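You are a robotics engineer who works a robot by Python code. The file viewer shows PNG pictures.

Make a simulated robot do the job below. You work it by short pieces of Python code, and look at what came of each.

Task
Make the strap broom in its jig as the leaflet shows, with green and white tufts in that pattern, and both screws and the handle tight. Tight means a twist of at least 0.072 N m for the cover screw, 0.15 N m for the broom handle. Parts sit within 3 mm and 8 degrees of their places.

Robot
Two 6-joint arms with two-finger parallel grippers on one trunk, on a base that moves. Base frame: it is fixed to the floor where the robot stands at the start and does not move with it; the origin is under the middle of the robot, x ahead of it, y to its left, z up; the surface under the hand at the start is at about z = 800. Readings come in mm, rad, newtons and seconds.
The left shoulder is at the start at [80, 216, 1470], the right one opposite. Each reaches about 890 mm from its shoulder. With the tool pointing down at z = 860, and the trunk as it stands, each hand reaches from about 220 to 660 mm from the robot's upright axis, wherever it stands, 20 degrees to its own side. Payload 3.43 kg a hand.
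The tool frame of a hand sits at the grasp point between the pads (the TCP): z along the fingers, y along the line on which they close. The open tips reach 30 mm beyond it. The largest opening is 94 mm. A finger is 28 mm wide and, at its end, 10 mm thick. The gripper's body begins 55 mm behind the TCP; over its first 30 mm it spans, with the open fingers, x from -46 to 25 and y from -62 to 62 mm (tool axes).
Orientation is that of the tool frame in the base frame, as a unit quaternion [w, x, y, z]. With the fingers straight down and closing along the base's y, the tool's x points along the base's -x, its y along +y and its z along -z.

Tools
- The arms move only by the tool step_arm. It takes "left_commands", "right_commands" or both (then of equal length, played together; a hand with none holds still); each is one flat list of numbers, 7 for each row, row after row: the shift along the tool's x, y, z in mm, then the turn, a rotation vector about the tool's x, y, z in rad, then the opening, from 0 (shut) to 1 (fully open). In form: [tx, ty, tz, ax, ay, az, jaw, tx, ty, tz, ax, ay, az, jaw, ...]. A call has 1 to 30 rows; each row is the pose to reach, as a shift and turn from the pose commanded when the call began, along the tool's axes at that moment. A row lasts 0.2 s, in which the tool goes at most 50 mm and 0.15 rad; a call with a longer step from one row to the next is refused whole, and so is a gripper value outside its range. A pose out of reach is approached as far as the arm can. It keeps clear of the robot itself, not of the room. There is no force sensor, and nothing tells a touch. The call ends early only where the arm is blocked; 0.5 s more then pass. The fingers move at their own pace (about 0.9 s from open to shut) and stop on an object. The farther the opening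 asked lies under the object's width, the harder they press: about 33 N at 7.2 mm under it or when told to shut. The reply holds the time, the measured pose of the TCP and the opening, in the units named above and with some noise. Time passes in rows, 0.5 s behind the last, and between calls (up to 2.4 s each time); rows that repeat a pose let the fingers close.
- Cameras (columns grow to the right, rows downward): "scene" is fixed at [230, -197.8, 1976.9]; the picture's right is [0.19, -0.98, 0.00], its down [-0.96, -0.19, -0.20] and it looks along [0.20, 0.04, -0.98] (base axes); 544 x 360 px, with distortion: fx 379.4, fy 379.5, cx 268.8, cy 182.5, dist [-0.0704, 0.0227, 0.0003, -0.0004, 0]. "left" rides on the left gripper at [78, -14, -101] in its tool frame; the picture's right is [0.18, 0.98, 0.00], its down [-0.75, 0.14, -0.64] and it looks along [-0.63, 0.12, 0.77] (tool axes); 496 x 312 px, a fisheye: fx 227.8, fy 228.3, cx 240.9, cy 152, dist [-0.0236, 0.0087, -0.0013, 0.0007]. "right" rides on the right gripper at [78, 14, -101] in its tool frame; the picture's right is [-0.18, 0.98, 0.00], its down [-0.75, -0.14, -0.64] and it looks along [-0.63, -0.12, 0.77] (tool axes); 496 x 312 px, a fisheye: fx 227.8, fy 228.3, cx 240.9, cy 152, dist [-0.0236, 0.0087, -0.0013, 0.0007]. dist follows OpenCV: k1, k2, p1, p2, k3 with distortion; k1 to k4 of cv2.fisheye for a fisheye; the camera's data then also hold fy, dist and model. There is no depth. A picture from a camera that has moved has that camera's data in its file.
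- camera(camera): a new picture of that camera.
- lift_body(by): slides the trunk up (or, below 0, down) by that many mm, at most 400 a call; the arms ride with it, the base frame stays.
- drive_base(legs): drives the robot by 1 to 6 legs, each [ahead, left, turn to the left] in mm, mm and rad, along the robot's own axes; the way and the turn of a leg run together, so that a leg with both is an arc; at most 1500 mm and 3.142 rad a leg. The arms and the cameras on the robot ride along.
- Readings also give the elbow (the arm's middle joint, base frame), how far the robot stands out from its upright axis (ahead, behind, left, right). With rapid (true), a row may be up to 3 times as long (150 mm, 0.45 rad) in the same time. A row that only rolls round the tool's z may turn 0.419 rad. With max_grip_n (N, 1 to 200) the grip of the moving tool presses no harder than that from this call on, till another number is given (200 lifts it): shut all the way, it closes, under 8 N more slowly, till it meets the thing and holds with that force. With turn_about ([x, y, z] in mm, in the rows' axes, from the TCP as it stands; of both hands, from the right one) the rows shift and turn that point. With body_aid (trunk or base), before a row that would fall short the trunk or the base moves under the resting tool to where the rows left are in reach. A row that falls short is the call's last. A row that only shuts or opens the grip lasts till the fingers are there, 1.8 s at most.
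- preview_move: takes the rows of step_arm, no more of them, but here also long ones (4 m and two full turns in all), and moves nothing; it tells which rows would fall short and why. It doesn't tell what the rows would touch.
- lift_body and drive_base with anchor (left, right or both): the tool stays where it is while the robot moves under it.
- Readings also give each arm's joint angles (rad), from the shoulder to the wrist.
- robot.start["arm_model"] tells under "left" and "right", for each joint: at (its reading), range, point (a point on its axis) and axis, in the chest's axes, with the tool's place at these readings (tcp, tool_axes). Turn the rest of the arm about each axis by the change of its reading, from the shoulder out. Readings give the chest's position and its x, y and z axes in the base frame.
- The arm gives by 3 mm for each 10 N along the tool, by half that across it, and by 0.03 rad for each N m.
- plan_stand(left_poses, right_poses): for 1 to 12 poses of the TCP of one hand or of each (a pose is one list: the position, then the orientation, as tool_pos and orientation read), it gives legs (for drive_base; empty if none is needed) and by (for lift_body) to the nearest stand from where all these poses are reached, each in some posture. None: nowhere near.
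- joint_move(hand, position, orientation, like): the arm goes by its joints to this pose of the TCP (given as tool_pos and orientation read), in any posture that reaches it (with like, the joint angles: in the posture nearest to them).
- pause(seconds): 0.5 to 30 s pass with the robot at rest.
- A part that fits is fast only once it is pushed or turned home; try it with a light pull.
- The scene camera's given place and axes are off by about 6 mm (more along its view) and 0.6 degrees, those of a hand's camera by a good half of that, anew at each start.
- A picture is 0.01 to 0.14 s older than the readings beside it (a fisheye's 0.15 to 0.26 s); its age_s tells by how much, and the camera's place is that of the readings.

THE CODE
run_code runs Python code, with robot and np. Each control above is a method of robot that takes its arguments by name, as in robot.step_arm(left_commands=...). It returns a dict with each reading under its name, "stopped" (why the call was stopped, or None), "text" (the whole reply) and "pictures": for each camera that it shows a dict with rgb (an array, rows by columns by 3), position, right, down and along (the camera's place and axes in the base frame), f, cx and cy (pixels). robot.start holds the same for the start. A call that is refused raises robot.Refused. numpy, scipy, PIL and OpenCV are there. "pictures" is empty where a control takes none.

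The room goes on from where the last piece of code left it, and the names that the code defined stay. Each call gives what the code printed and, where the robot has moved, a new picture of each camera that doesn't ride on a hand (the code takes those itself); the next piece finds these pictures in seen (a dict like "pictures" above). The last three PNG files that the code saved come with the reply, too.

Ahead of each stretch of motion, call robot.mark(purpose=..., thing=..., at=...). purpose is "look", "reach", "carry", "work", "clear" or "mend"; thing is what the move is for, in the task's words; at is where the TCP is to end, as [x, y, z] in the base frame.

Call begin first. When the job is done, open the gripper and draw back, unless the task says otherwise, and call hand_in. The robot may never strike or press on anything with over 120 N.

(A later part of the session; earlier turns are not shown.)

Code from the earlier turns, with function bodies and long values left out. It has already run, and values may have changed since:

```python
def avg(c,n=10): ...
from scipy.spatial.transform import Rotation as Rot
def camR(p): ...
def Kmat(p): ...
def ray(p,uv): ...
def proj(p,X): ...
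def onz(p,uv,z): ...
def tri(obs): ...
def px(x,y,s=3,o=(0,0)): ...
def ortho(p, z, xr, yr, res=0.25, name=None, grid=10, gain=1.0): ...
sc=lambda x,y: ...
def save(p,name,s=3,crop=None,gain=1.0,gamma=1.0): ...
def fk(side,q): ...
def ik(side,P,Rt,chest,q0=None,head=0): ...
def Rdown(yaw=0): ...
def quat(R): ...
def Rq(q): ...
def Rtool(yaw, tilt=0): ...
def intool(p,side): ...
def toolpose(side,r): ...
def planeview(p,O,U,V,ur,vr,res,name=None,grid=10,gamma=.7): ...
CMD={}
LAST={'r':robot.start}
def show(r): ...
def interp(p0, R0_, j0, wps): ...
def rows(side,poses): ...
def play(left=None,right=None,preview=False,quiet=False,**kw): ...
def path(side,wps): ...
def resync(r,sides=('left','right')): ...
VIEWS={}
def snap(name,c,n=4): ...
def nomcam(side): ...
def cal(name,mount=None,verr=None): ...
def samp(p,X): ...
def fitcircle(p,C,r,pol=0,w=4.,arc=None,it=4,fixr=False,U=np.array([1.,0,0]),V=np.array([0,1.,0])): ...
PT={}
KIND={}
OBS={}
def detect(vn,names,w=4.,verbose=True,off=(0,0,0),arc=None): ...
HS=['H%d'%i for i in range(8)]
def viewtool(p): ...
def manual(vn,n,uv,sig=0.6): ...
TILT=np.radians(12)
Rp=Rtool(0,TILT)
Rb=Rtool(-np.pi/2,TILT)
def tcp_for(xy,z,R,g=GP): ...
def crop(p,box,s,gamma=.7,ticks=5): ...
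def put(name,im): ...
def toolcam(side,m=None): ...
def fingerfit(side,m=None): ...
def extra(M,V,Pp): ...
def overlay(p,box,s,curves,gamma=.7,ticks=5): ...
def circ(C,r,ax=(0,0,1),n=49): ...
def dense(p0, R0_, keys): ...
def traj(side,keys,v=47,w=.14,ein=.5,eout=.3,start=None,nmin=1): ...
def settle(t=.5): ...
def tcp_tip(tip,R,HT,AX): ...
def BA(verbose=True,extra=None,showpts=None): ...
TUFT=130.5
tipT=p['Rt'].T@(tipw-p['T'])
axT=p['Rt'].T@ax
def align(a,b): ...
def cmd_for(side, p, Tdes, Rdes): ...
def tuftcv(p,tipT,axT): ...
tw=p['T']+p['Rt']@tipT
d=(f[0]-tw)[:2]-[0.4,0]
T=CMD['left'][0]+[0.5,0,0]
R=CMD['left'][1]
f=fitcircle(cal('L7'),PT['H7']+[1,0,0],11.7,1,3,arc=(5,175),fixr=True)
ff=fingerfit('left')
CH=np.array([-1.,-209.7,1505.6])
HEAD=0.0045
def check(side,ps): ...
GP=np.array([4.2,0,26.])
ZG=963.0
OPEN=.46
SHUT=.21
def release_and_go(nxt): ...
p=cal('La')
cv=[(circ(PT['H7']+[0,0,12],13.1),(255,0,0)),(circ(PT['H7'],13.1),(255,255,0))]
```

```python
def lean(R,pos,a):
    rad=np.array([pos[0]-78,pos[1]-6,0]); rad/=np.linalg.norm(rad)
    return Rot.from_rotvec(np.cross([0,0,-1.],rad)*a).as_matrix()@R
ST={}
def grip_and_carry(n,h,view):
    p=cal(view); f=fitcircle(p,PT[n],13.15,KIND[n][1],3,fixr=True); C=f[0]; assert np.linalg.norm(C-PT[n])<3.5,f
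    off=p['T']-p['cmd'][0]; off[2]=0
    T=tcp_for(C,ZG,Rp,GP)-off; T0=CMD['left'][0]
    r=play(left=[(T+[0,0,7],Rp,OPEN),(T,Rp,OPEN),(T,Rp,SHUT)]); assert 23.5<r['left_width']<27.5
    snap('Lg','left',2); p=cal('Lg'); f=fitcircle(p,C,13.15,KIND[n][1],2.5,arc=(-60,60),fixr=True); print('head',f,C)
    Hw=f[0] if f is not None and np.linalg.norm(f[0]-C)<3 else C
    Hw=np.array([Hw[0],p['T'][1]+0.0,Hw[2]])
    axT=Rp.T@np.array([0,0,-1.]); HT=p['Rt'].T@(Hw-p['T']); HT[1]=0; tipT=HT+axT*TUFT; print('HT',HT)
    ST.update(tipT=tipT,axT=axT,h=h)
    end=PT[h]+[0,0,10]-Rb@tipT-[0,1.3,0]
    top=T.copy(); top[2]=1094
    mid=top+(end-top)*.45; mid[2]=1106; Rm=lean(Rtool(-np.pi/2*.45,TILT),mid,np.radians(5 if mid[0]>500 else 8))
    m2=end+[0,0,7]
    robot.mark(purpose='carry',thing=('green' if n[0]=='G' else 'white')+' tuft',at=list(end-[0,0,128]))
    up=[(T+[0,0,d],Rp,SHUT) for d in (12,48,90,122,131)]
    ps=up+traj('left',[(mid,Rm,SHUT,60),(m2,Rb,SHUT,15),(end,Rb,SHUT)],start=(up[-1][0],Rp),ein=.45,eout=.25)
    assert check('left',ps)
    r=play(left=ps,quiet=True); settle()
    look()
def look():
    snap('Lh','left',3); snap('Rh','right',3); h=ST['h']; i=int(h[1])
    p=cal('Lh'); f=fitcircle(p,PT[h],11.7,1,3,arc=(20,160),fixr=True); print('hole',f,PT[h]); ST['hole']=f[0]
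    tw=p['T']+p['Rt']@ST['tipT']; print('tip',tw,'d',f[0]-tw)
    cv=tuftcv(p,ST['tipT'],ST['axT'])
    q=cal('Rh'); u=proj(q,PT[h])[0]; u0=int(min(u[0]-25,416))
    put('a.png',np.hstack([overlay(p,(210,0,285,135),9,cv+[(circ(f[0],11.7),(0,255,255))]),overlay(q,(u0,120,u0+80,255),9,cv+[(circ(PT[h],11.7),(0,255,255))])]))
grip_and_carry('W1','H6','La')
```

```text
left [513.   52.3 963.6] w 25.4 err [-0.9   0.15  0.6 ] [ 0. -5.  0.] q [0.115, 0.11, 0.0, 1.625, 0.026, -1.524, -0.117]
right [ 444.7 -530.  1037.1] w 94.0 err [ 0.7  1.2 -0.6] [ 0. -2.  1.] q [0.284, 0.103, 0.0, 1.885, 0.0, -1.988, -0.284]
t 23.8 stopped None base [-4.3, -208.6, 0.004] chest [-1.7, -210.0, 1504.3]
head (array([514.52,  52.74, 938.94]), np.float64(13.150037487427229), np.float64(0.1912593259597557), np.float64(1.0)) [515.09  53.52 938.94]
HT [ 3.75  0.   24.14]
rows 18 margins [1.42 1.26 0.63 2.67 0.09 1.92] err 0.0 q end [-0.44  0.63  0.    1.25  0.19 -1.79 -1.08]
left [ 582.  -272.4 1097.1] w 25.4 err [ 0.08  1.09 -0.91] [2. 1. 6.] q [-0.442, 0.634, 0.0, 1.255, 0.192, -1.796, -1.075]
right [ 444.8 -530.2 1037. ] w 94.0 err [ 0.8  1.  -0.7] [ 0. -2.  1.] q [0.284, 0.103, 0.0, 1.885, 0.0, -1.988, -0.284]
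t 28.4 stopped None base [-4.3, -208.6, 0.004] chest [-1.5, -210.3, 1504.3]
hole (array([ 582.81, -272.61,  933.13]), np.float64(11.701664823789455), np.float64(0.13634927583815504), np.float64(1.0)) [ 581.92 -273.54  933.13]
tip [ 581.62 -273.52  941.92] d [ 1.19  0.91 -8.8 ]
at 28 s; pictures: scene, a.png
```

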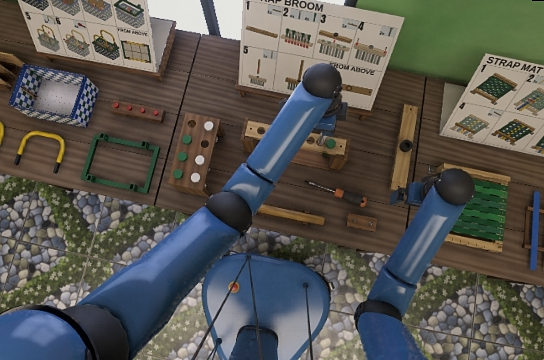

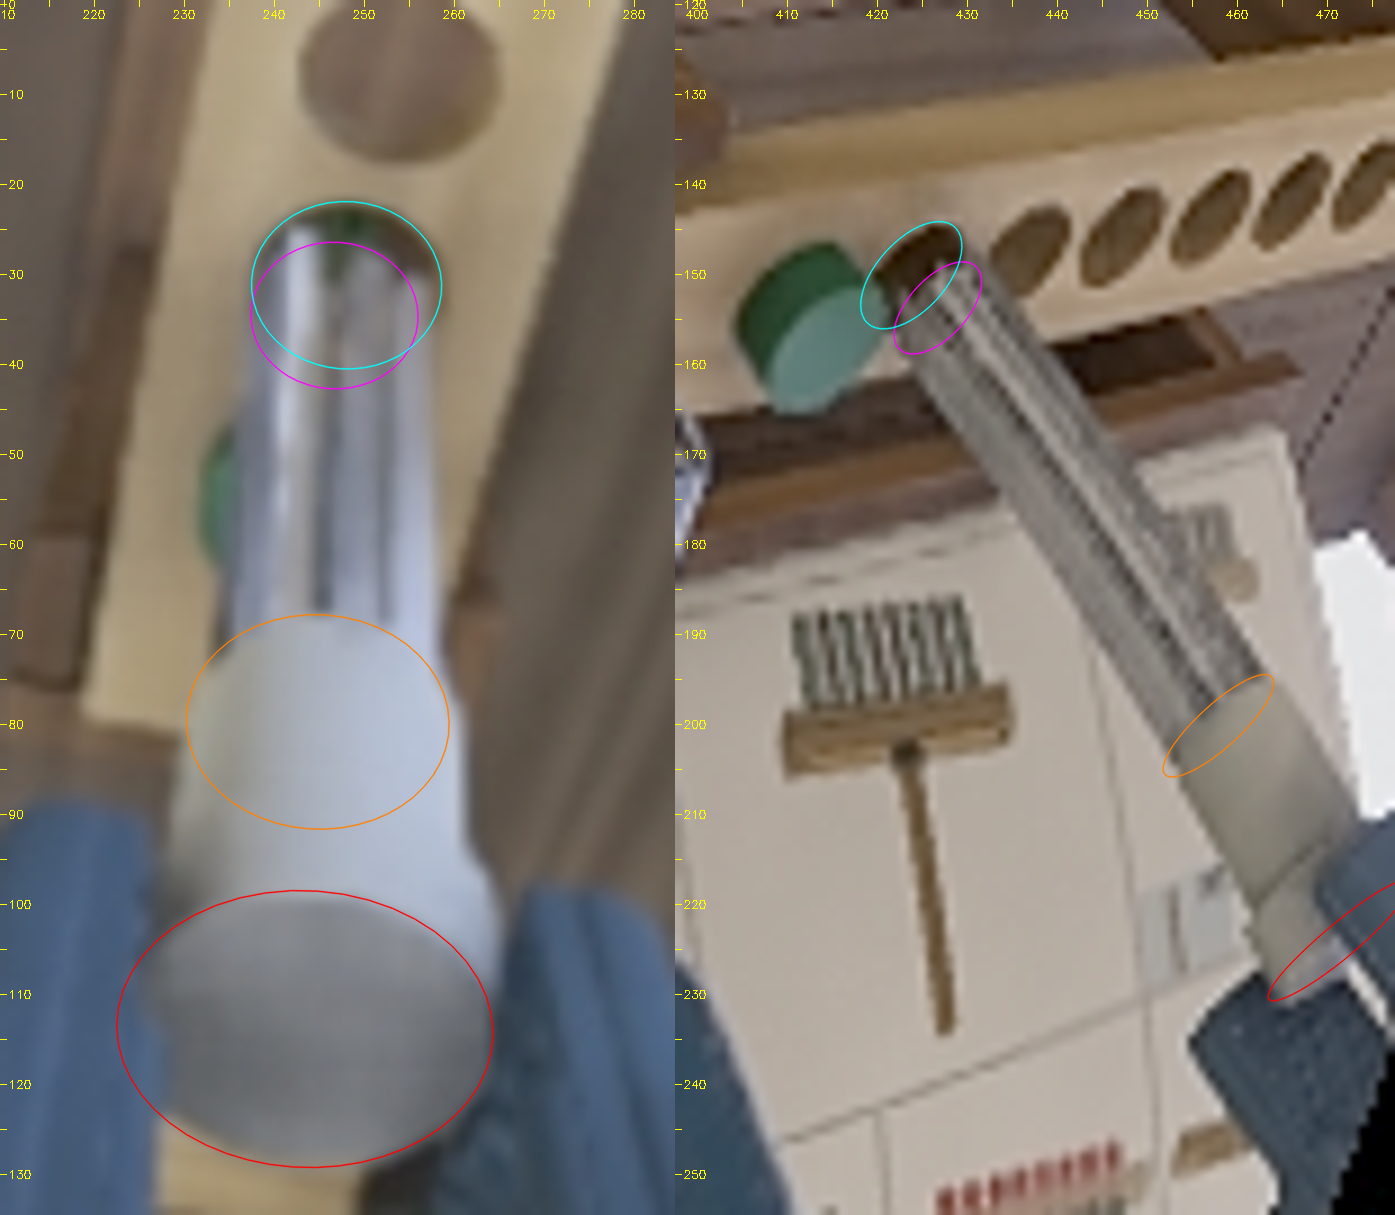

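```python
def insert(dx=0,dy=0):
    p=cal('Lh'); tw=p['T']+p['Rt']@ST['tipT']; d=ST['hole']-tw+[dx,dy,0]; zt=tw[2]; e0=LAST['r']['left_tool_pos'][2]-CMD['left'][0][2]
    T=CMD['left'][0]+[d[0],d[1],0]; R=CMD['left'][1]; h=-d[2]
    r=play(left=[(T+[0,0,-k],R,SHUT) for k in (h-4,h+2,h+8)],quiet=True)
    e=r['left_tool_pos'][2]-CMD['left'][0][2]; print('entry z err %.1f'%e,r['left_width']); assert e-e0<1.8 and e<2
    D=h+TUFT-12+.3
    r=play(left=[(T+[0,0,-k],R,SHUT) for k in (h+30,h+65,D-32,D-20,D-7,D)])
    e=r['left_tool_pos'][2]-CMD['left'][0][2]; assert e<3, e
    snap('Ls','left',2); snap('Rs','right',2)
def seatpic(view='Ra',last=None):
    q=cal(view); cv=[(circ(PT[h]+[0,0,12],13.1),(255,0,0)) for h in HS[int(last[1]):]]
    return overlay(q,(390,110,496,180),9,cv)
def nexttuft(n):
    r=release_and_go(n); snap('La','left',3); snap('Ra','right',3)
    put('b.png',np.hstack([crop(VIEWS['La'],(200,55,300,125),9),seatpic('Ra',ST['h'])]))
insert(-.7,-.5); nexttuft('G1')
```

```text
entry z err 0.4 25.4
left [ 581.5 -272.6  968. ] w 25.4 err [-0.91  0.48 -2.42] [4. 2. 5.] q [-0.443, 0.634, 0.0, 0.85, 0.19, -1.398, -1.15]
right [ 444.7 -530.  1037.1] w 94.0 err [ 0.7  1.2 -0.6] [ 0. -2.  1.] q [0.284, 0.103, 0.0, 1.885, 0.0, -1.988, -0.284]
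t 31.1 stopped None base [-4.3, -208.6, 0.004] chest [-1.6, -210.0, 1504.3]
rows 14 margins [1.42 1.29 0.86 2.67 0.35 1.86] err 0.0 q end [ 0.24  0.14  0.    1.64  0.05 -1.58 -0.24]
left [512.3 102.6 982.7] w 43.3 err [-1.48 -0.94  0.7 ] [2. 1. 2.] q [0.237, 0.136, 0.0, 1.649, 0.049, -1.581, -0.234]
right [ 444.9 -530.1 1037. ] w 94.0 err [ 0.9  1.1 -0.7] [ 0. -2.  1.] q [0.284, 0.103, 0.0, 1.885, 0.0, -1.988, -0.284]
t 35.0 stopped None base [-4.3, -208.6, 0.004] chest [-1.3, -210.2, 1504.3]
at 35 s; pictures: scene, b.png
```

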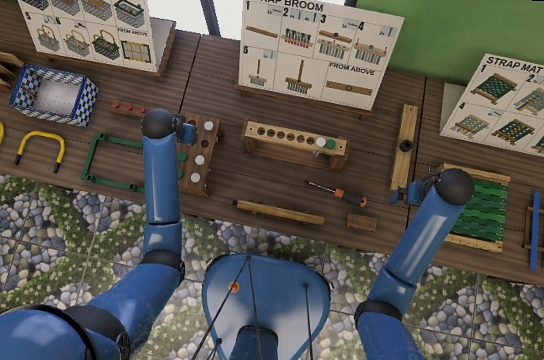

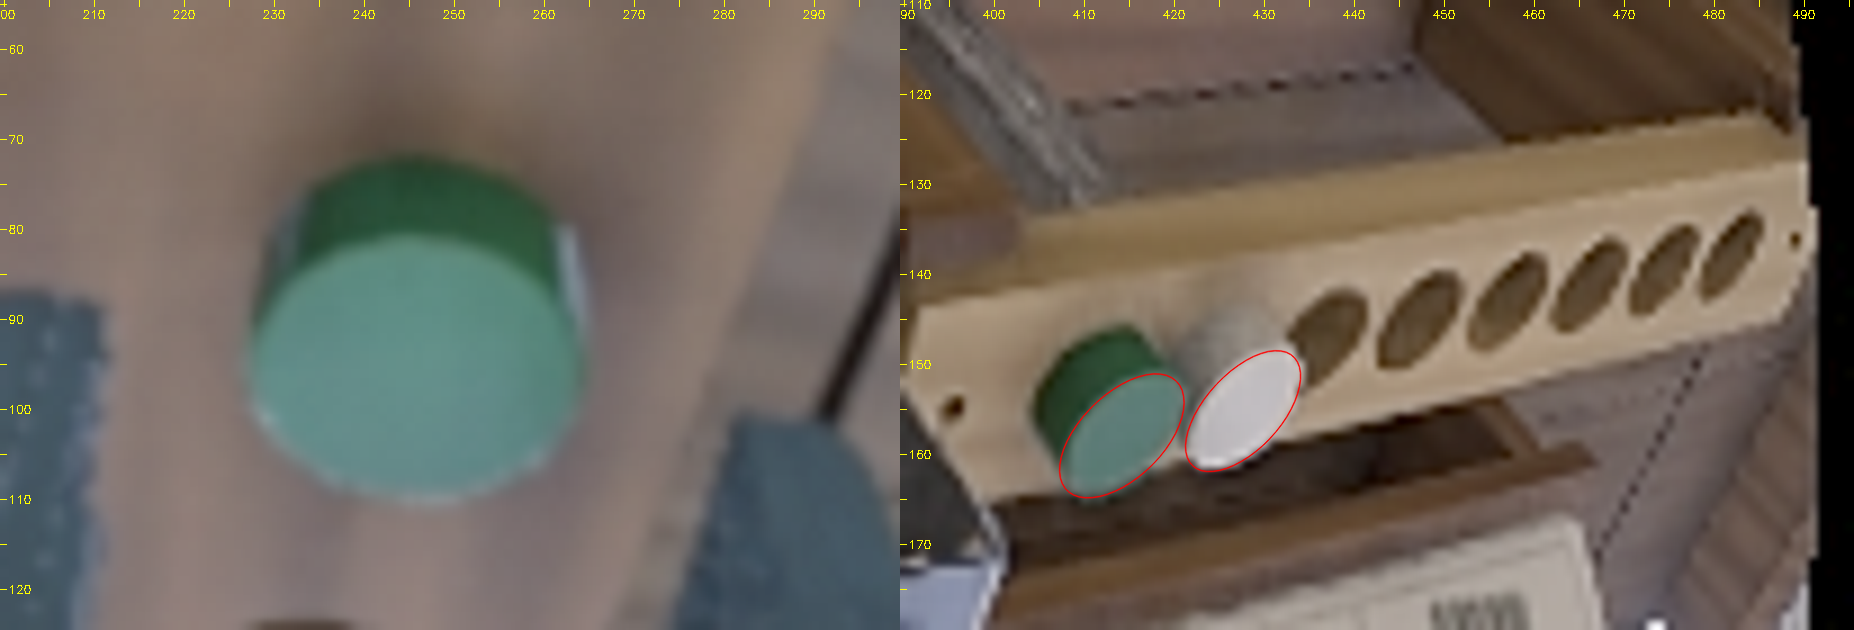

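```python
grip_and_carry('G1','H5','La')
```

```text
left [512.3 102.5 962.7] w 25.6 err [-1.57 -2.32 -0.3 ] [2. 1. 2.] q [0.239, 0.134, 0.0, 1.593, 0.047, -1.524, -0.239]
right [ 444.6 -530.  1037.2] w 94.0 err [ 0.6  1.2 -0.5] [ 0. -2.  1.] q [0.284, 0.103, 0.0, 1.885, 0.0, -1.988, -0.284]
t 36.6 stopped None base [-4.3, -208.6, 0.004] chest [-1.8, -210.0, 1504.3]
head (array([514.42, 102.54, 938.94]), np.float64(13.149878030872475), np.float64(0.29644368646510166), np.float64(1.0)) [513.68 103.81 938.94]
HT [ 2.64  0.   23.68]
rows 18 margins [1.47 1.29 0.65 2.66 0.09 1.88] err 0.0 q end [-0.39  0.59  0.    1.32  0.2  -1.83 -1.12]
left [ 580.6 -242.6 1094.7] w 25.6 err [-1.48  0.91 -2.65] [1. 2. 7.] q [-0.393, 0.59, 0.0, 1.325, 0.201, -1.829, -1.117]
right [ 444.8 -530.2 1037. ] w 94.0 err [ 0.8  1.  -0.7] [ 0. -2.  1.] q [0.284, 0.103, 0.0, 1.885, 0.0, -1.988, -0.284]
t 41.2 stopped None base [-4.3, -208.6, 0.004] chest [-1.5, -210.3, 1504.3]
hole (array([ 581.63, -243.92,  933.13]), np.float64(11.700637061062537), np.float64(0.20214376394866562), np.float64(0.75)) [ 582.08 -244.55  933.13]
tip [ 579.91 -244.75  940.37] d [ 1.71  0.83 -7.24]
at 41 s; pictures: scene, a.png
```

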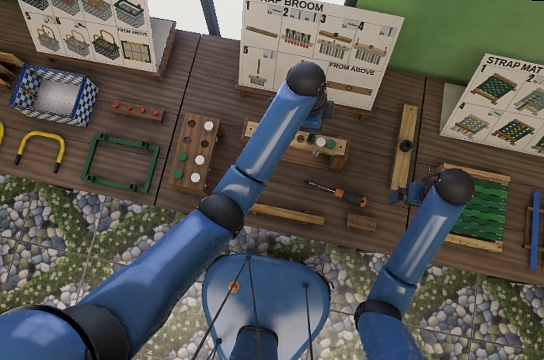

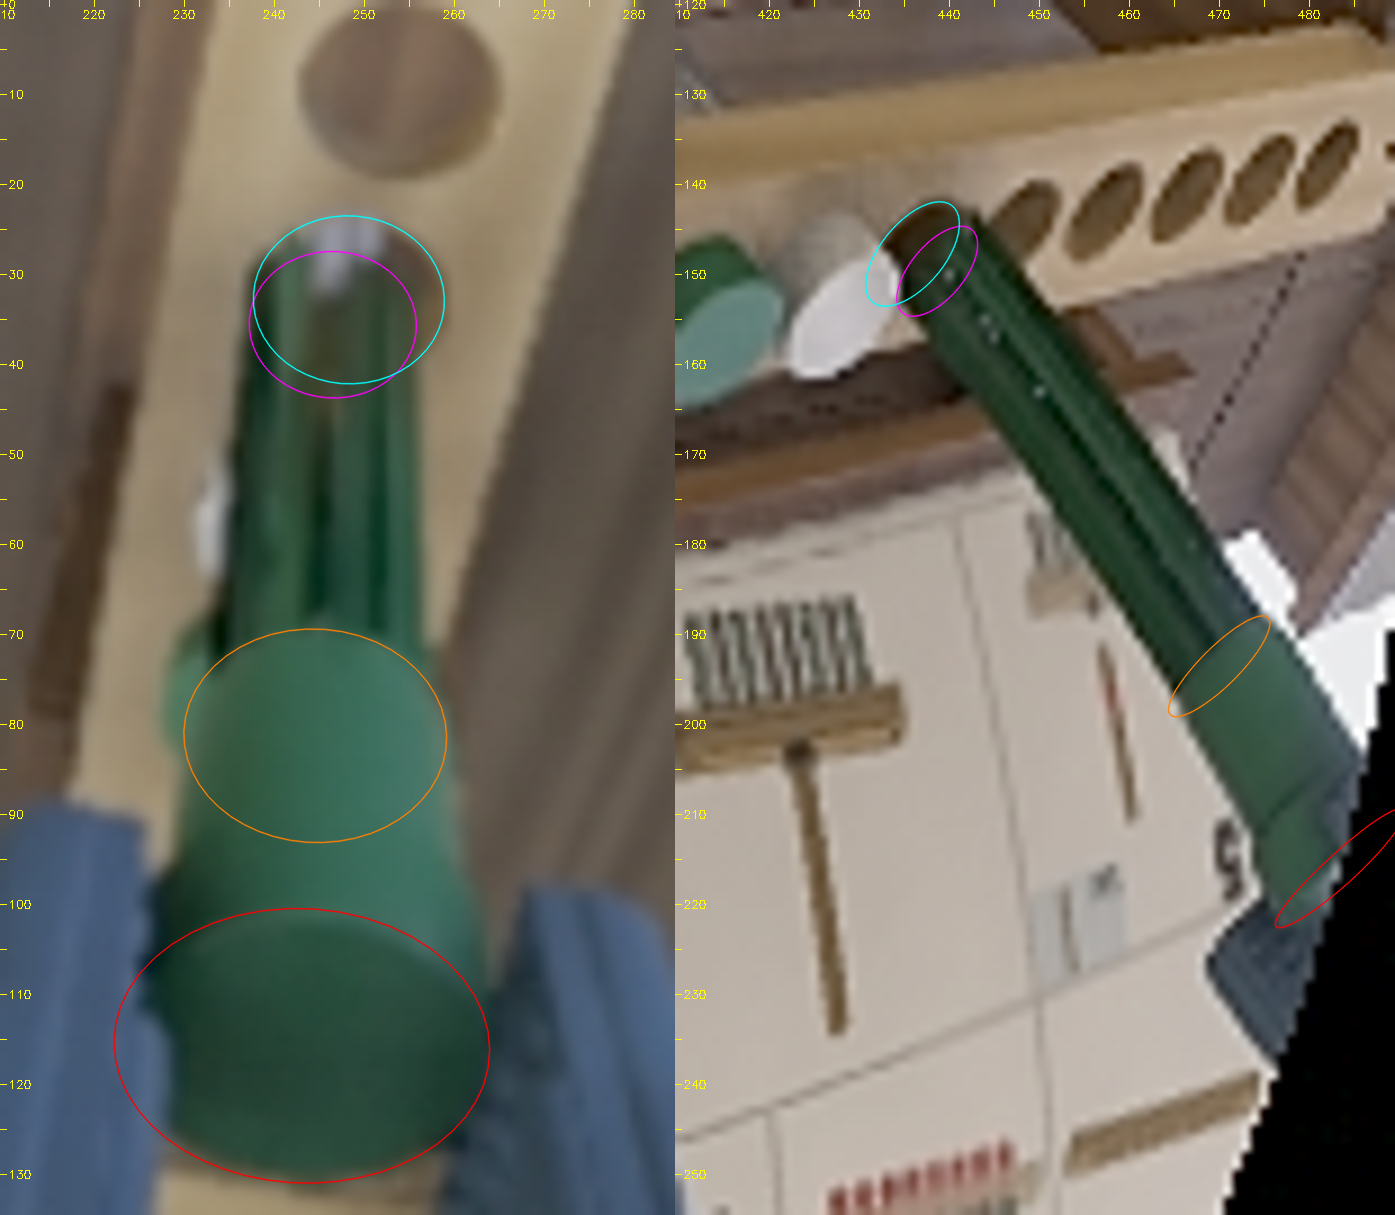

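```python
insert(.2,-1.0); nexttuft('W0')
```

```text
entry z err -1.0 25.6
left [ 583.9 -241.8  970. ] w 25.6 err [-0.1   1.88 -1.31] [1. 2. 5.] q [-0.389, 0.585, 0.0, 0.937, 0.195, -1.445, -1.197]
right [ 444.8 -530.  1037. ] w 94.0 err [ 0.8  1.2 -0.7] [ 0. -2.  1.] q [0.284, 0.103, 0.0, 1.885, 0.0, -1.988, -0.284]
t 43.5 stopped None base [-4.3, -208.6, 0.004] chest [-1.4, -210.1, 1504.3]
rows 14 margins [1.47 1.41 0.99 2.67 0.39 1.82] err 0.0 q end [ 0.1   0.26  0.    1.48  0.02 -1.53 -0.1 ]
left [564.6  51.1 981. ] w 43.1 err [-0.81 -0.16 -1.  ] [-4.  5. -2.] q [0.098, 0.258, 0.0, 1.485, 0.026, -1.539, -0.103]
right [ 444.8 -530.1 1037.1] w 94.0 err [ 0.8  1.1 -0.6] [ 0. -2.  1.] q [0.284, 0.103, 0.0, 1.885, 0.0, -1.988, -0.284]
t 47.7 stopped None base [-4.3, -208.6, 0.004] chest [-1.6, -210.2, 1504.3]
at 48 s; pictures: scene, b.png
```

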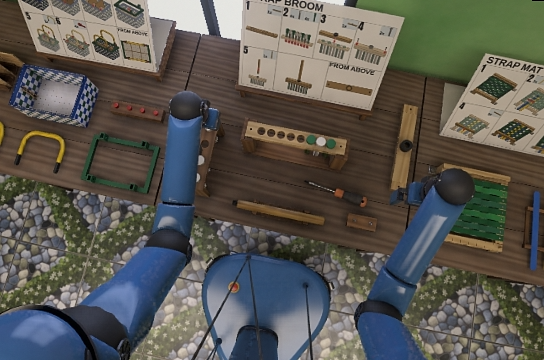

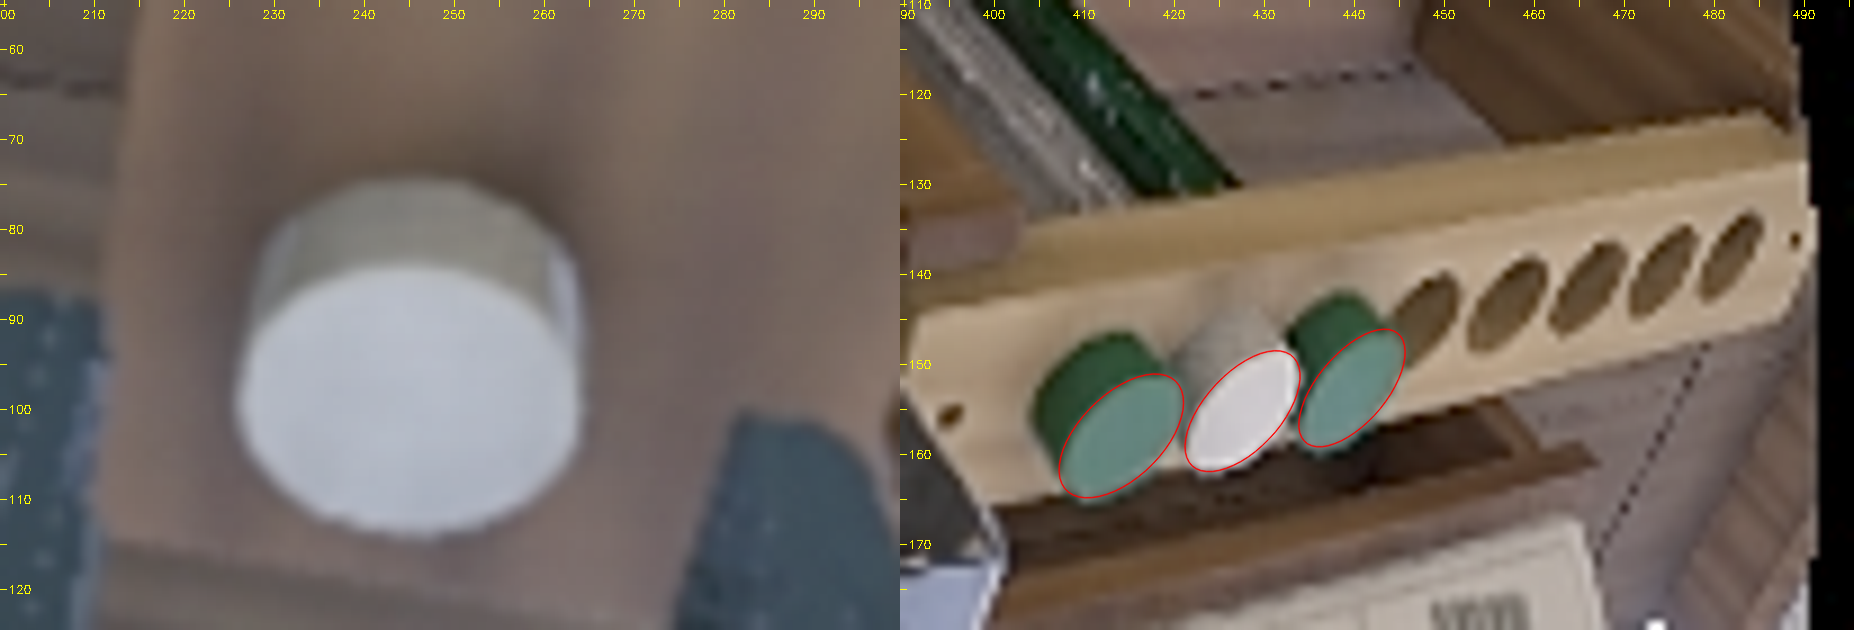

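```python
ZG=963.4
grip_and_carry('W0','H4','La')
```

```text
left [566.8  54.  963.2] w 25.5 err [-0.28  1.86 -0.2 ] [-3. -3. -6.] q [0.103, 0.26, 0.0, 1.426, 0.026, -1.475, -0.11]
right [ 444.6 -530.  1037.1] w 94.0 err [ 0.6  1.2 -0.6] [ 0. -2.  1.] q [0.284, 0.103, 0.0, 1.885, 0.0, -1.988, -0.284]
t 49.1 stopped None base [-4.3, -208.6, 0.004] chest [-1.8, -210.0, 1504.3]
head (array([567.57,  53.92, 938.94]), np.float64(13.149795000223772), np.float64(0.12018002556620111), np.float64(1.0)) [567.48  51.94 938.94]
HT [ 4.61  0.   23.69]
rows 18 margins [1.52 1.41 0.8  2.66 0.13 1.84] err 0.0 q end [-0.35  0.57  0.    1.37  0.21 -1.86 -1.16]
left [ 582.  -215.3 1099.5] w 25.6 err [-0.25  1.15  1.73] [-2. -1.  3.] q [-0.342, 0.567, 0.0, 1.375, 0.209, -1.864, -1.164]
right [ 444.8 -530.1 1037. ] w 94.0 err [ 0.8  1.1 -0.7] [ 0. -2.  1.] q [0.284, 0.103, 0.0, 1.885, 0.0, -1.988, -0.284]
t 53.7 stopped None base [-4.3, -208.6, 0.004] chest [-1.5, -210.1, 1504.3]
hole (array([ 583.  , -216.19,  933.14]), np.float64(11.701263149512997), np.float64(0.1432235961749555), np.float64(1.0)) [ 582.25 -215.57  933.14]
tip [ 582.22 -216.03  944.8 ] d [  0.77  -0.16 -11.66]
at 54 s; pictures: scene, a.png
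```

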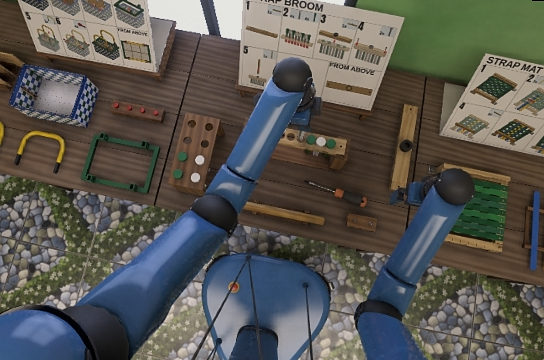

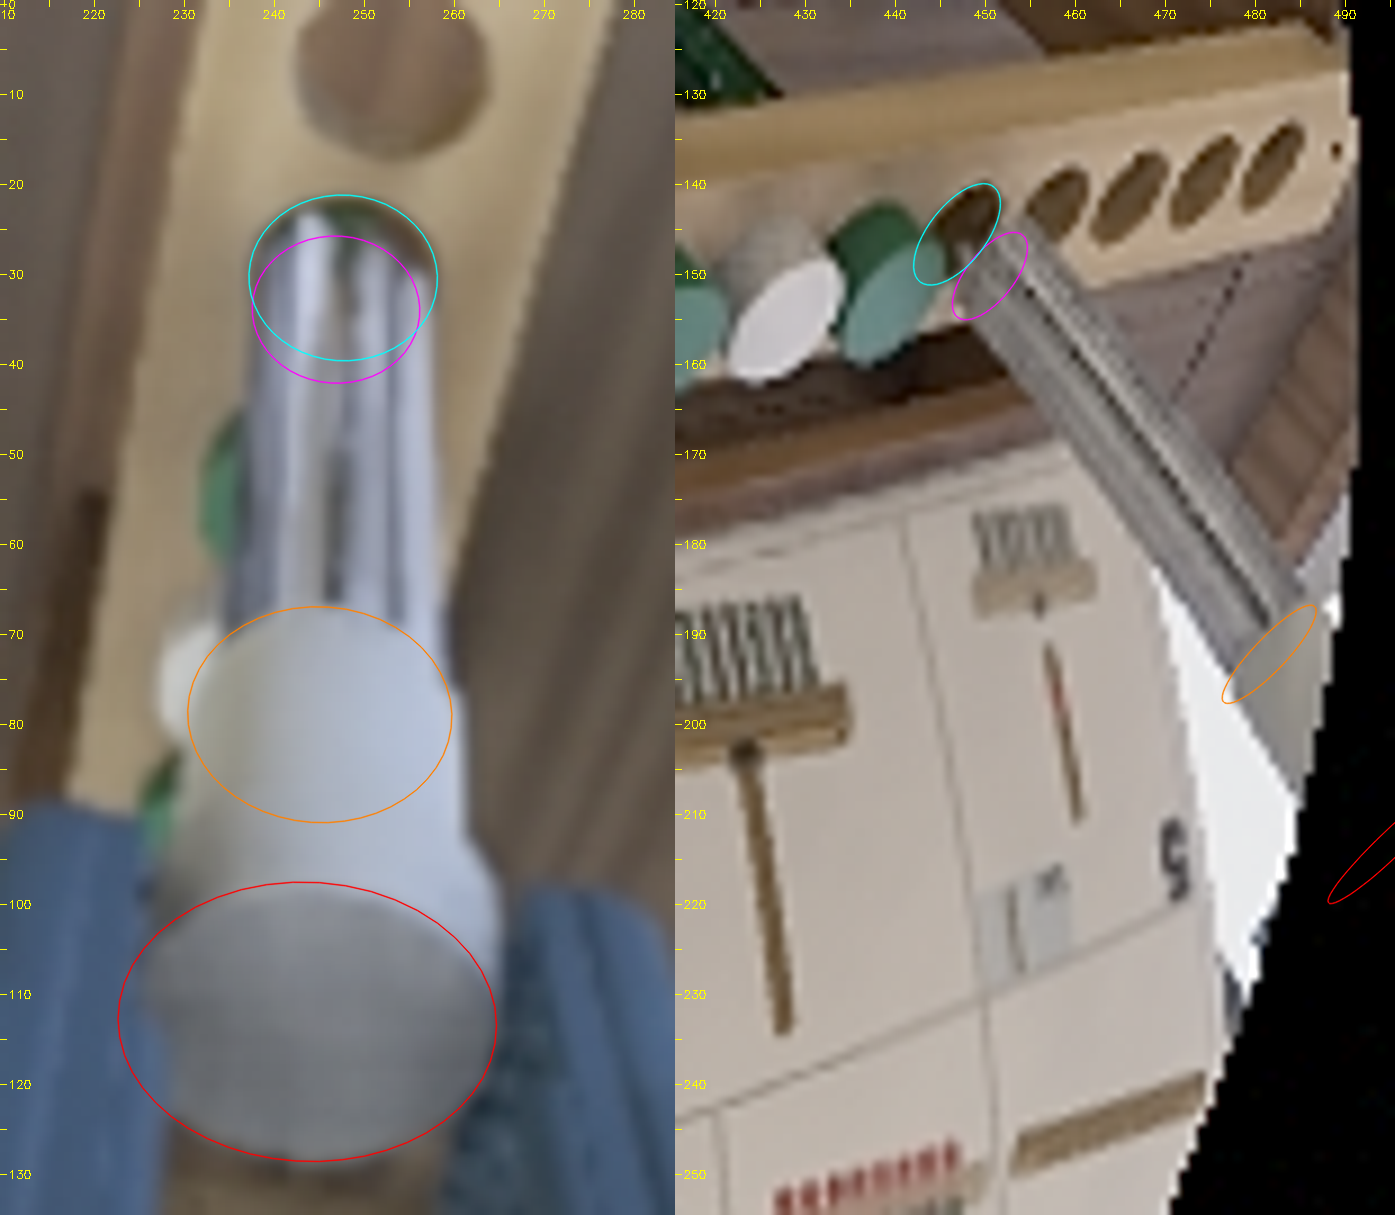

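```python
def insert(dx=0,dy=0):
    p=cal('Lh'); tw=p['T']+p['Rt']@ST['tipT']; d=ST['hole']-tw+[dx,dy,0]; e0=LAST['r']['left_tool_pos'][2]-CMD['left'][0][2]
    T=CMD['left'][0]+[d[0],d[1],0]; R=CMD['left'][1]; h=-d[2]
    r=play(left=[(T+[0,0,-k],R,SHUT) for k in (h-4,h+2,h+8)],quiet=True)
    e=r['left_tool_pos'][2]-CMD['left'][0][2]; print('entry z err %.1f'%e,r['left_width']); assert e-max(e0,0)<1.8
    D=h+TUFT-12-e0+.3
    r=play(left=[(T+[0,0,-k],R,SHUT) for k in (h+30,h+65,D-32,D-20,D-7,D)])
    e=r['left_tool_pos'][2]-CMD['left'][0][2]; assert e<3.5, e
insert(-.9,-1.2); nexttuft('W2')
```

```text
entry z err -0.2 25.6
left [ 582.  -214.2  969.4] w 25.6 err [-0.13  3.61  0.36] [-3.  0.  3.] q [-0.344, 0.543, 0.0, 1.007, 0.201, -1.48, -1.241]
right [ 444.5 -530.1 1037.2] w 94.0 err [ 0.5  1.1 -0.5] [ 0. -2.  1.] q [0.284, 0.103, 0.0, 1.885, 0.0, -1.988, -0.284]
t 56.3 stopped None base [-4.3, -208.6, 0.004] chest [-1.9, -210.1, 1504.3]
rows 14 margins [1.52 1.12 0.68 2.67 0.33 1.78] err 0.0 q end [ 0.13 -0.03  0.    1.84  0.03 -1.61 -0.13]
left [462.   51.6 983.6] w 43.0 err [ 0.8  -0.41  1.2 ] [ 2. -1.  4.] q [0.126, -0.023, 0.0, 1.847, 0.024, -1.616, -0.126]
right [ 444.9 -530.2 1037. ] w 94.0 err [ 0.9  1.  -0.7] [ 0. -2.  1.] q [0.284, 0.103, 0.0, 1.885, 0.0, -1.988, -0.284]
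t 60.3 stopped None base [-4.3, -208.6, 0.004] chest [-1.4, -210.2, 1504.3]
at 60 s; pictures: scene, b.png
```

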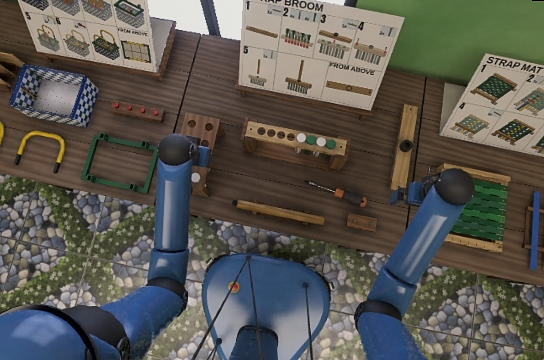

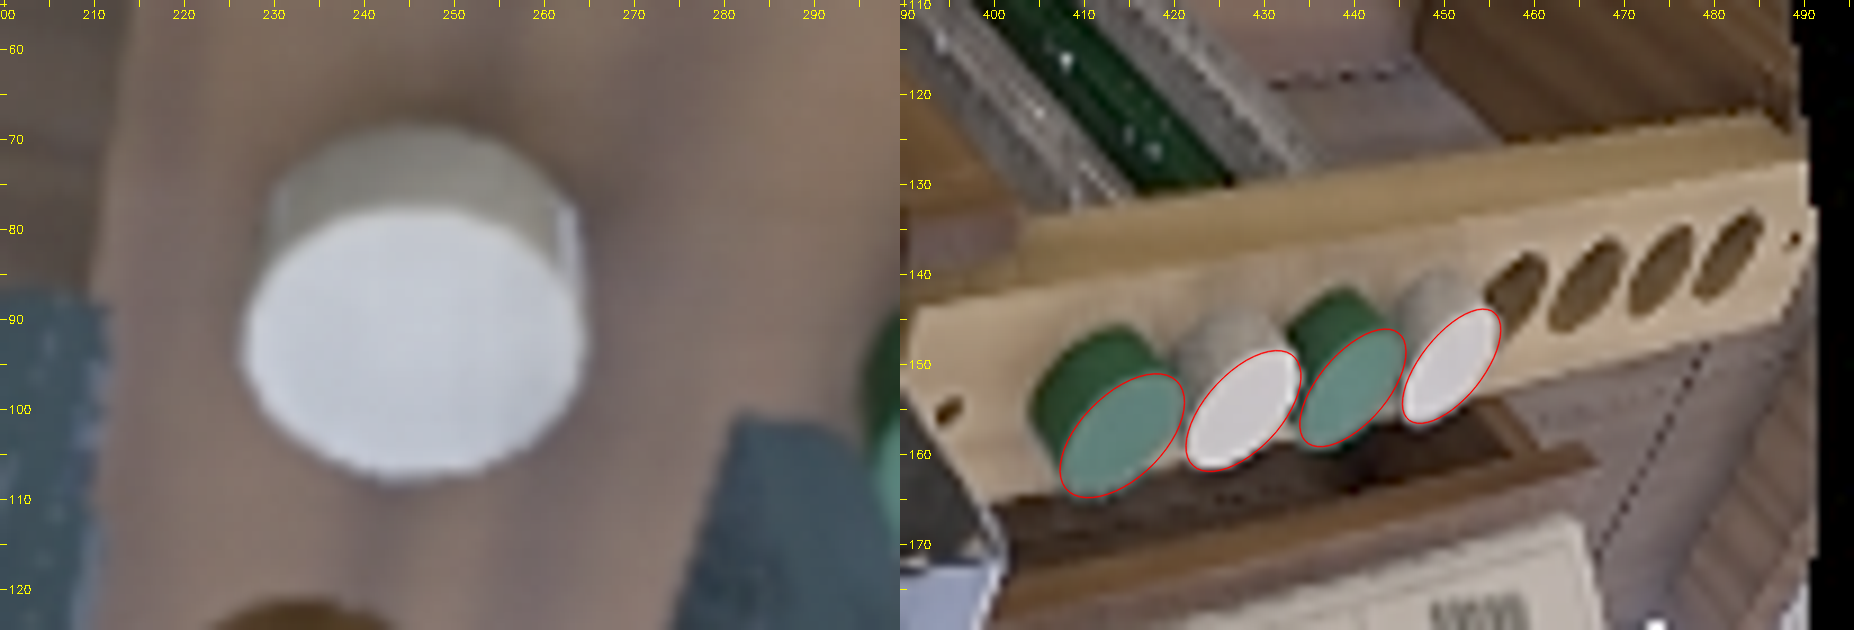

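```python
def carrypath(T,end):
    top=T.copy(); top[2]=1094
    mid=top+(end-top)*.45; mid[2]=1106; Rm=lean(Rtool(-np.pi/2*.45,TILT),mid,np.radians(5 if mid[0]>520 else 9))
    up=[(T+[0,0,d],Rp,SHUT) for d in (12,48,90,120,129)]
    return up+traj('left',[(mid,Rm,SHUT,60),(end+[0,0,6],Rb,SHUT,15),(end,Rb,SHUT)],start=(up[-1][0],Rp),ein=.45,eout=.25)
for n,h in (('W2','H3'),('G2','H2'),('W3','H1'),('G3','H0')):
    check('left',carrypath(tcp_for(PT[n],ZG,Rp,GP),PT[h]+[0,0,10]-Rb@ST['tipT']))
def grip_and_carry(n,h,view):
    p=cal(view); f=fitcircle(p,PT[n],13.15,KIND[n][1],3,fixr=True); C=f[0]; assert np.linalg.norm(C-PT[n])<3.5,f
    off=(p['T']-p['cmd'][0])*.6; off[2]=0
    T=tcp_for((C+PT[n])/2,ZG,Rp,GP)-off
    r=play(left=[(T+[0,0,7],Rp,OPEN),(T,Rp,OPEN),(T,Rp,SHUT)]); assert 23.5<r['left_width']<27.5
    snap('Lg','left',2); p=cal('Lg'); f=fitcircle(p,C,13.15,KIND[n][1],2.5,arc=(-60,60),fixr=True); print('head',f,C)
    Hw=f[0] if f is not None and np.linalg.norm(f[0]-C)<3 else C
    axT=Rp.T@np.array([0,0,-1.]); HT=p['Rt'].T@(Hw-p['T']); HT[1]=0; tipT=HT+axT*TUFT; print('HT',HT)
    ST.update(tipT=tipT,axT=axT,h=h)
    end=PT[h]+[0,0,10]-Rb@tipT-[0,1.5,0]
    robot.mark(purpose='carry',thing=('green' if n[0]=='G' else 'white')+' tuft',at=list(end-[0,0,128]))
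    ps=carrypath(T,end); assert check('left',ps)
    r=play(left=ps,quiet=True); settle()
    look()
grip_and_carry('W2','H3','La')
```

```text
rows 19 margins [1.57 1.12 0.47 2.65 0.05 1.79] err 0.0 q end [-0.29  0.54  0.    1.41  0.21 -1.89 -1.21]
rows 19 margins [1.59 1.15 0.5  2.64 0.05 1.74] err 0.0 q end [-0.24  0.52  0.    1.45  0.22 -1.91 -1.26]
rows 19 margins [1.68 0.98 0.31 2.64 0.03 1.69] err 0.0 q end [-0.18  0.5   0.    1.48  0.22 -1.93 -1.31]
rows 19 margins [1.54 1.02 0.35 2.63 0.03 1.64] err 0.0 q end [-0.13  0.49  0.    1.5   0.22 -1.95 -1.36]
left [459.6  51.9 963.9] w 25.2 err [-0.55 -1.12  0.5 ] [4. 1. 2.] q [0.131, -0.033, 0.0, 1.796, 0.024, -1.557, -0.133]
right [ 444.6 -530.  1037.2] w 94.0 err [ 0.6  1.2 -0.5] [ 0. -2.  1.] q [0.284, 0.103, 0.0, 1.885, 0.0, -1.988, -0.284]
t 62.1 stopped None base [-4.3, -208.6, 0.004] chest [-1.8, -210.0, 1504.3]
head (array([460.78,  52.4 , 938.95]), np.float64(13.149831659845114), np.float64(0.19852176269611022), np.float64(1.0)) [461.37  52.34 938.95]
HT [ 4.05  0.   24.62]
rows 19 margins [1.57 1.12 0.46 2.65 0.05 1.79] err 0.0 q end [-0.29  0.54  0.    1.41  0.21 -1.89 -1.21]
left [ 583.2 -185.8 1098.2] w 25.2 err [ 0.78  1.13 -0.38] [ 4. -4.  5.] q [-0.293, 0.543, 0.0, 1.414, 0.206, -1.888, -1.206]
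right [ 444.8 -530.1 1037. ] w 94.0 err [ 0.8  1.1 -0.7] [ 0. -2.  1.] q [0.284, 0.103, 0.0, 1.885, 0.0, -1.988, -0.284]
t 66.9 stopped None base [-4.3, -208.6, 0.004] chest [-1.4, -210.2, 1504.3]
hole (array([ 581.97, -186.02,  933.15]), np.float64(11.699380335358406), np.float64(0.13621284115430932), np.float64(1.0)) [ 582.42 -186.59  933.15]
tip [ 583.53 -186.5   942.62] d [-1.56  0.48 -9.47]
at 67 s; pictures: scene, a.png
```

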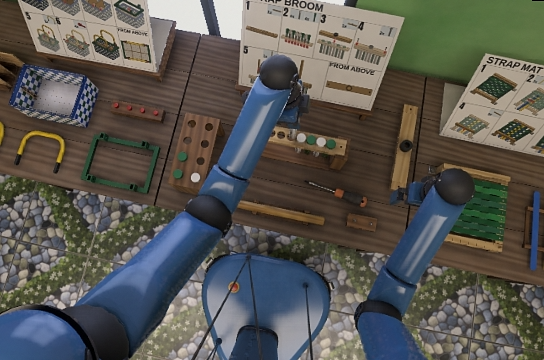

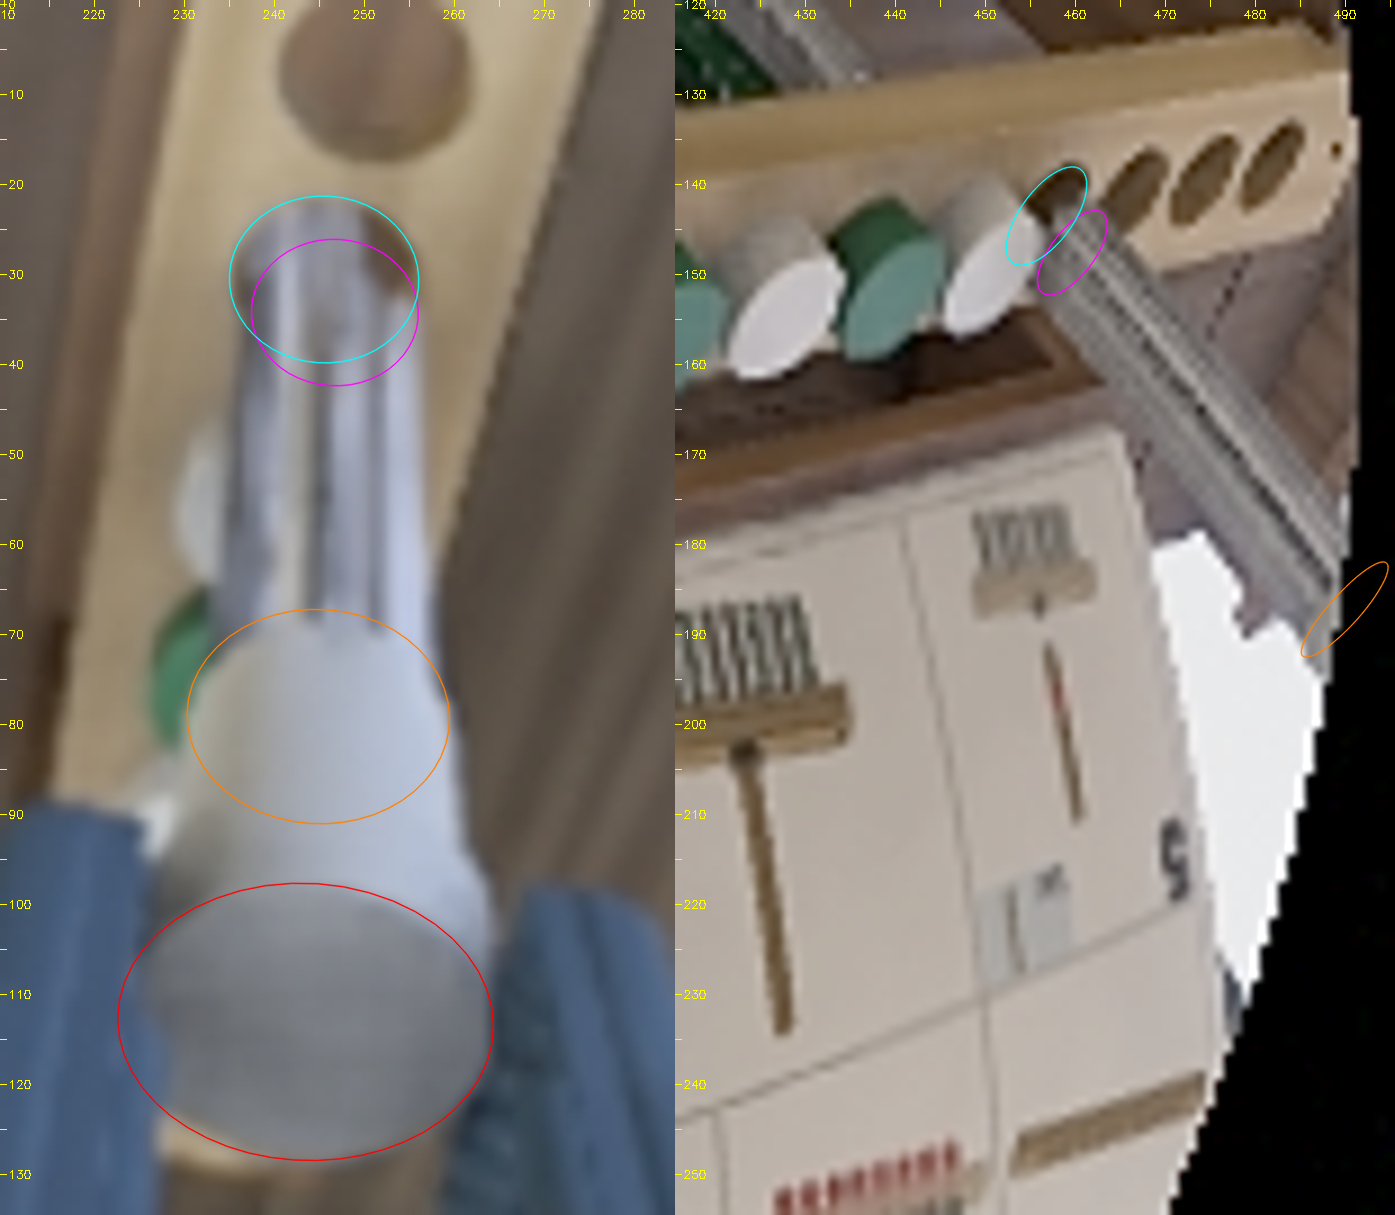

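```python
insert(.4,.5); nexttuft('G2')
```

```text
entry z err -0.4 25.2
left [ 581.6 -186.3  971. ] w 25.2 err [ 0.34 -0.34  1.07] [-5. -1.  3.] q [-0.291, 0.501, 0.0, 1.084, 0.202, -1.52, -1.286]
right [ 444.8 -530.  1037.1] w 94.0 err [ 0.8  1.2 -0.6] [ 0. -2.  1.] q [0.284, 0.103, 0.0, 1.885, 0.0, -1.988, -0.284]
t 69.3 stopped None base [-4.3, -208.6, 0.004] chest [-1.5, -209.9, 1504.3]
rows 14 margins [1.57 1.15 0.71 2.66 0.31 1.73] err 0.0 q end [ 0.27  0.    0.    1.81  0.06 -1.61 -0.27]
left [461.  105.9 982.7] w 43.2 err [-1.05  1.75  0.3 ] [4. 3. 2.] q [0.278, 0.005, 0.0, 1.808, 0.056, -1.616, -0.271]
right [ 444.9 -530.1 1037. ] w 94.0 err [ 0.9  1.1 -0.7] [ 0. -2.  1.] q [0.284, 0.103, 0.0, 1.885, 0.0, -1.988, -0.284]
t 73.4 stopped None base [-4.3, -208.6, 0.004] chest [-1.4, -210.1, 1504.3]
at 73 s; pictures: scene, b.png
```

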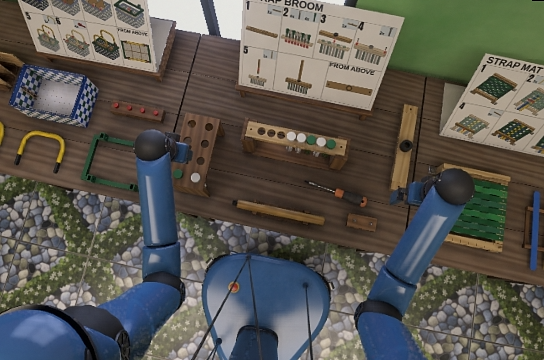

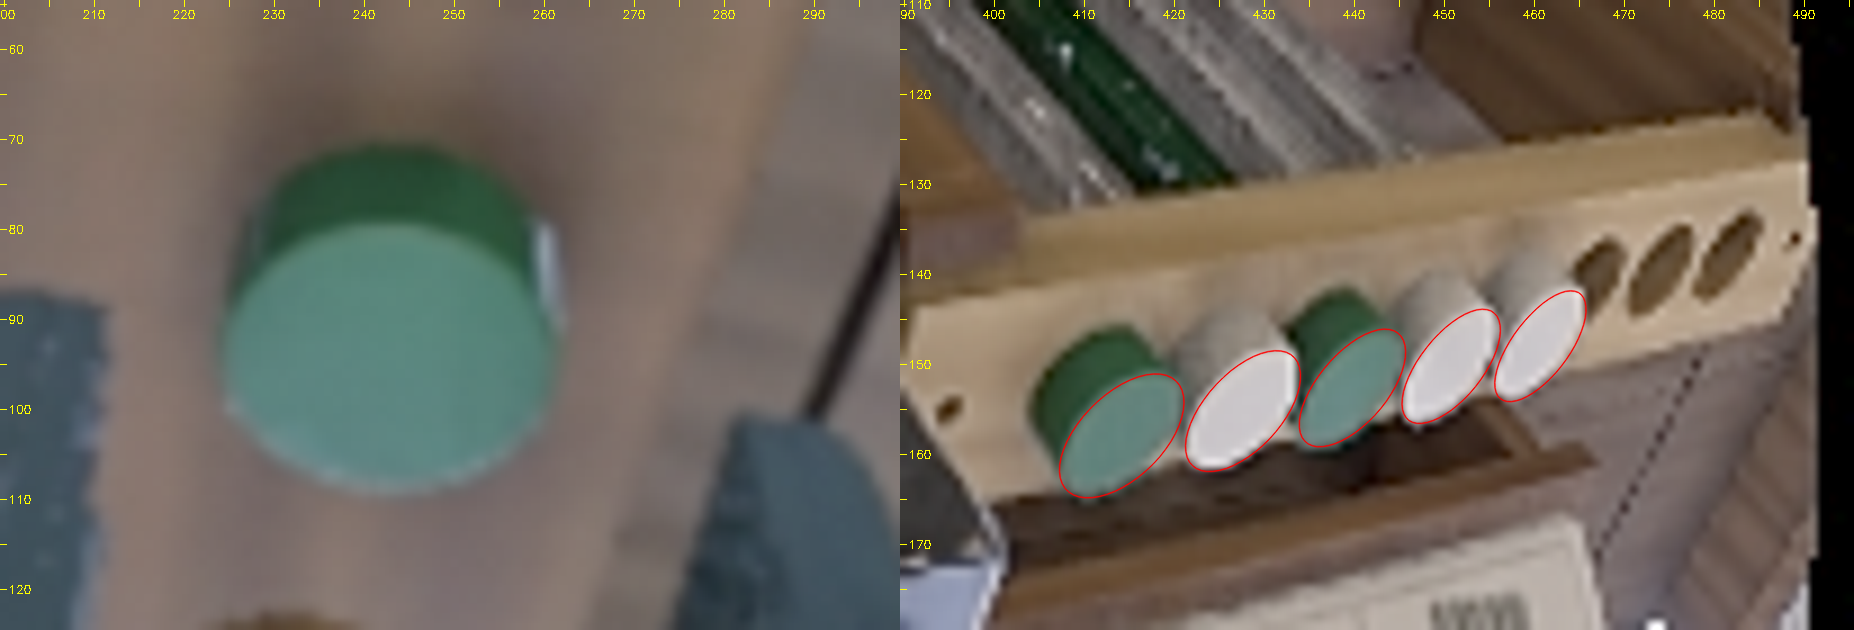

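```python
grip_and_carry('G2','H2','La')
```

```text
left [463.8 105.9 964.7] w 25.1 err [2.   1.71 1.3 ] [2. 3. 0.] q [0.278, 0.005, 0.0, 1.752, 0.058, -1.56, -0.276]
right [ 444.6 -530.1 1037.1] w 94.0 err [ 0.6  1.1 -0.6] [ 0. -2.  1.] q [0.284, 0.103, 0.0, 1.885, 0.0, -1.988, -0.284]
t 75.1 stopped None base [-4.3, -208.6, 0.004] chest [-1.7, -210.1, 1504.3]
head (array([464.24, 105.64, 938.95]), np.float64(13.149827596325169), np.float64(0.30746152593630605), np.float64(1.0)) [461.59 104.63 938.95]
HT [ 4.3   0.   24.98]
rows 19 margins [1.59 1.15 0.5  2.64 0.05 1.75] err 0.0 q end [-0.24  0.52  0.    1.45  0.22 -1.91 -1.26]
left [ 581.9 -156.  1097.7] w 25.1 err [-0.68  2.12 -1.29] [-2. -1.  3.] q [-0.237, 0.518, 0.0, 1.456, 0.218, -1.915, -1.253]
right [ 444.8 -530.2 1037. ] w 94.0 err [ 0.8  1.  -0.7] [ 0. -2.  1.] q [0.284, 0.103, 0.0, 1.885, 0.0, -1.988, -0.284]
t 79.8 stopped None base [-4.3, -208.6, 0.004] chest [-1.5, -210.2, 1504.3]
hole (array([ 582.46, -156.73,  933.16]), np.float64(11.700779528695055), np.float64(0.06790861187743147), np.float64(0.9666666666666667)) [ 582.58 -157.61  933.16]
tip [ 581.88 -157.38  941.69] d [ 0.57  0.65 -8.53]
at 80 s; pictures: scene, a.png
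```

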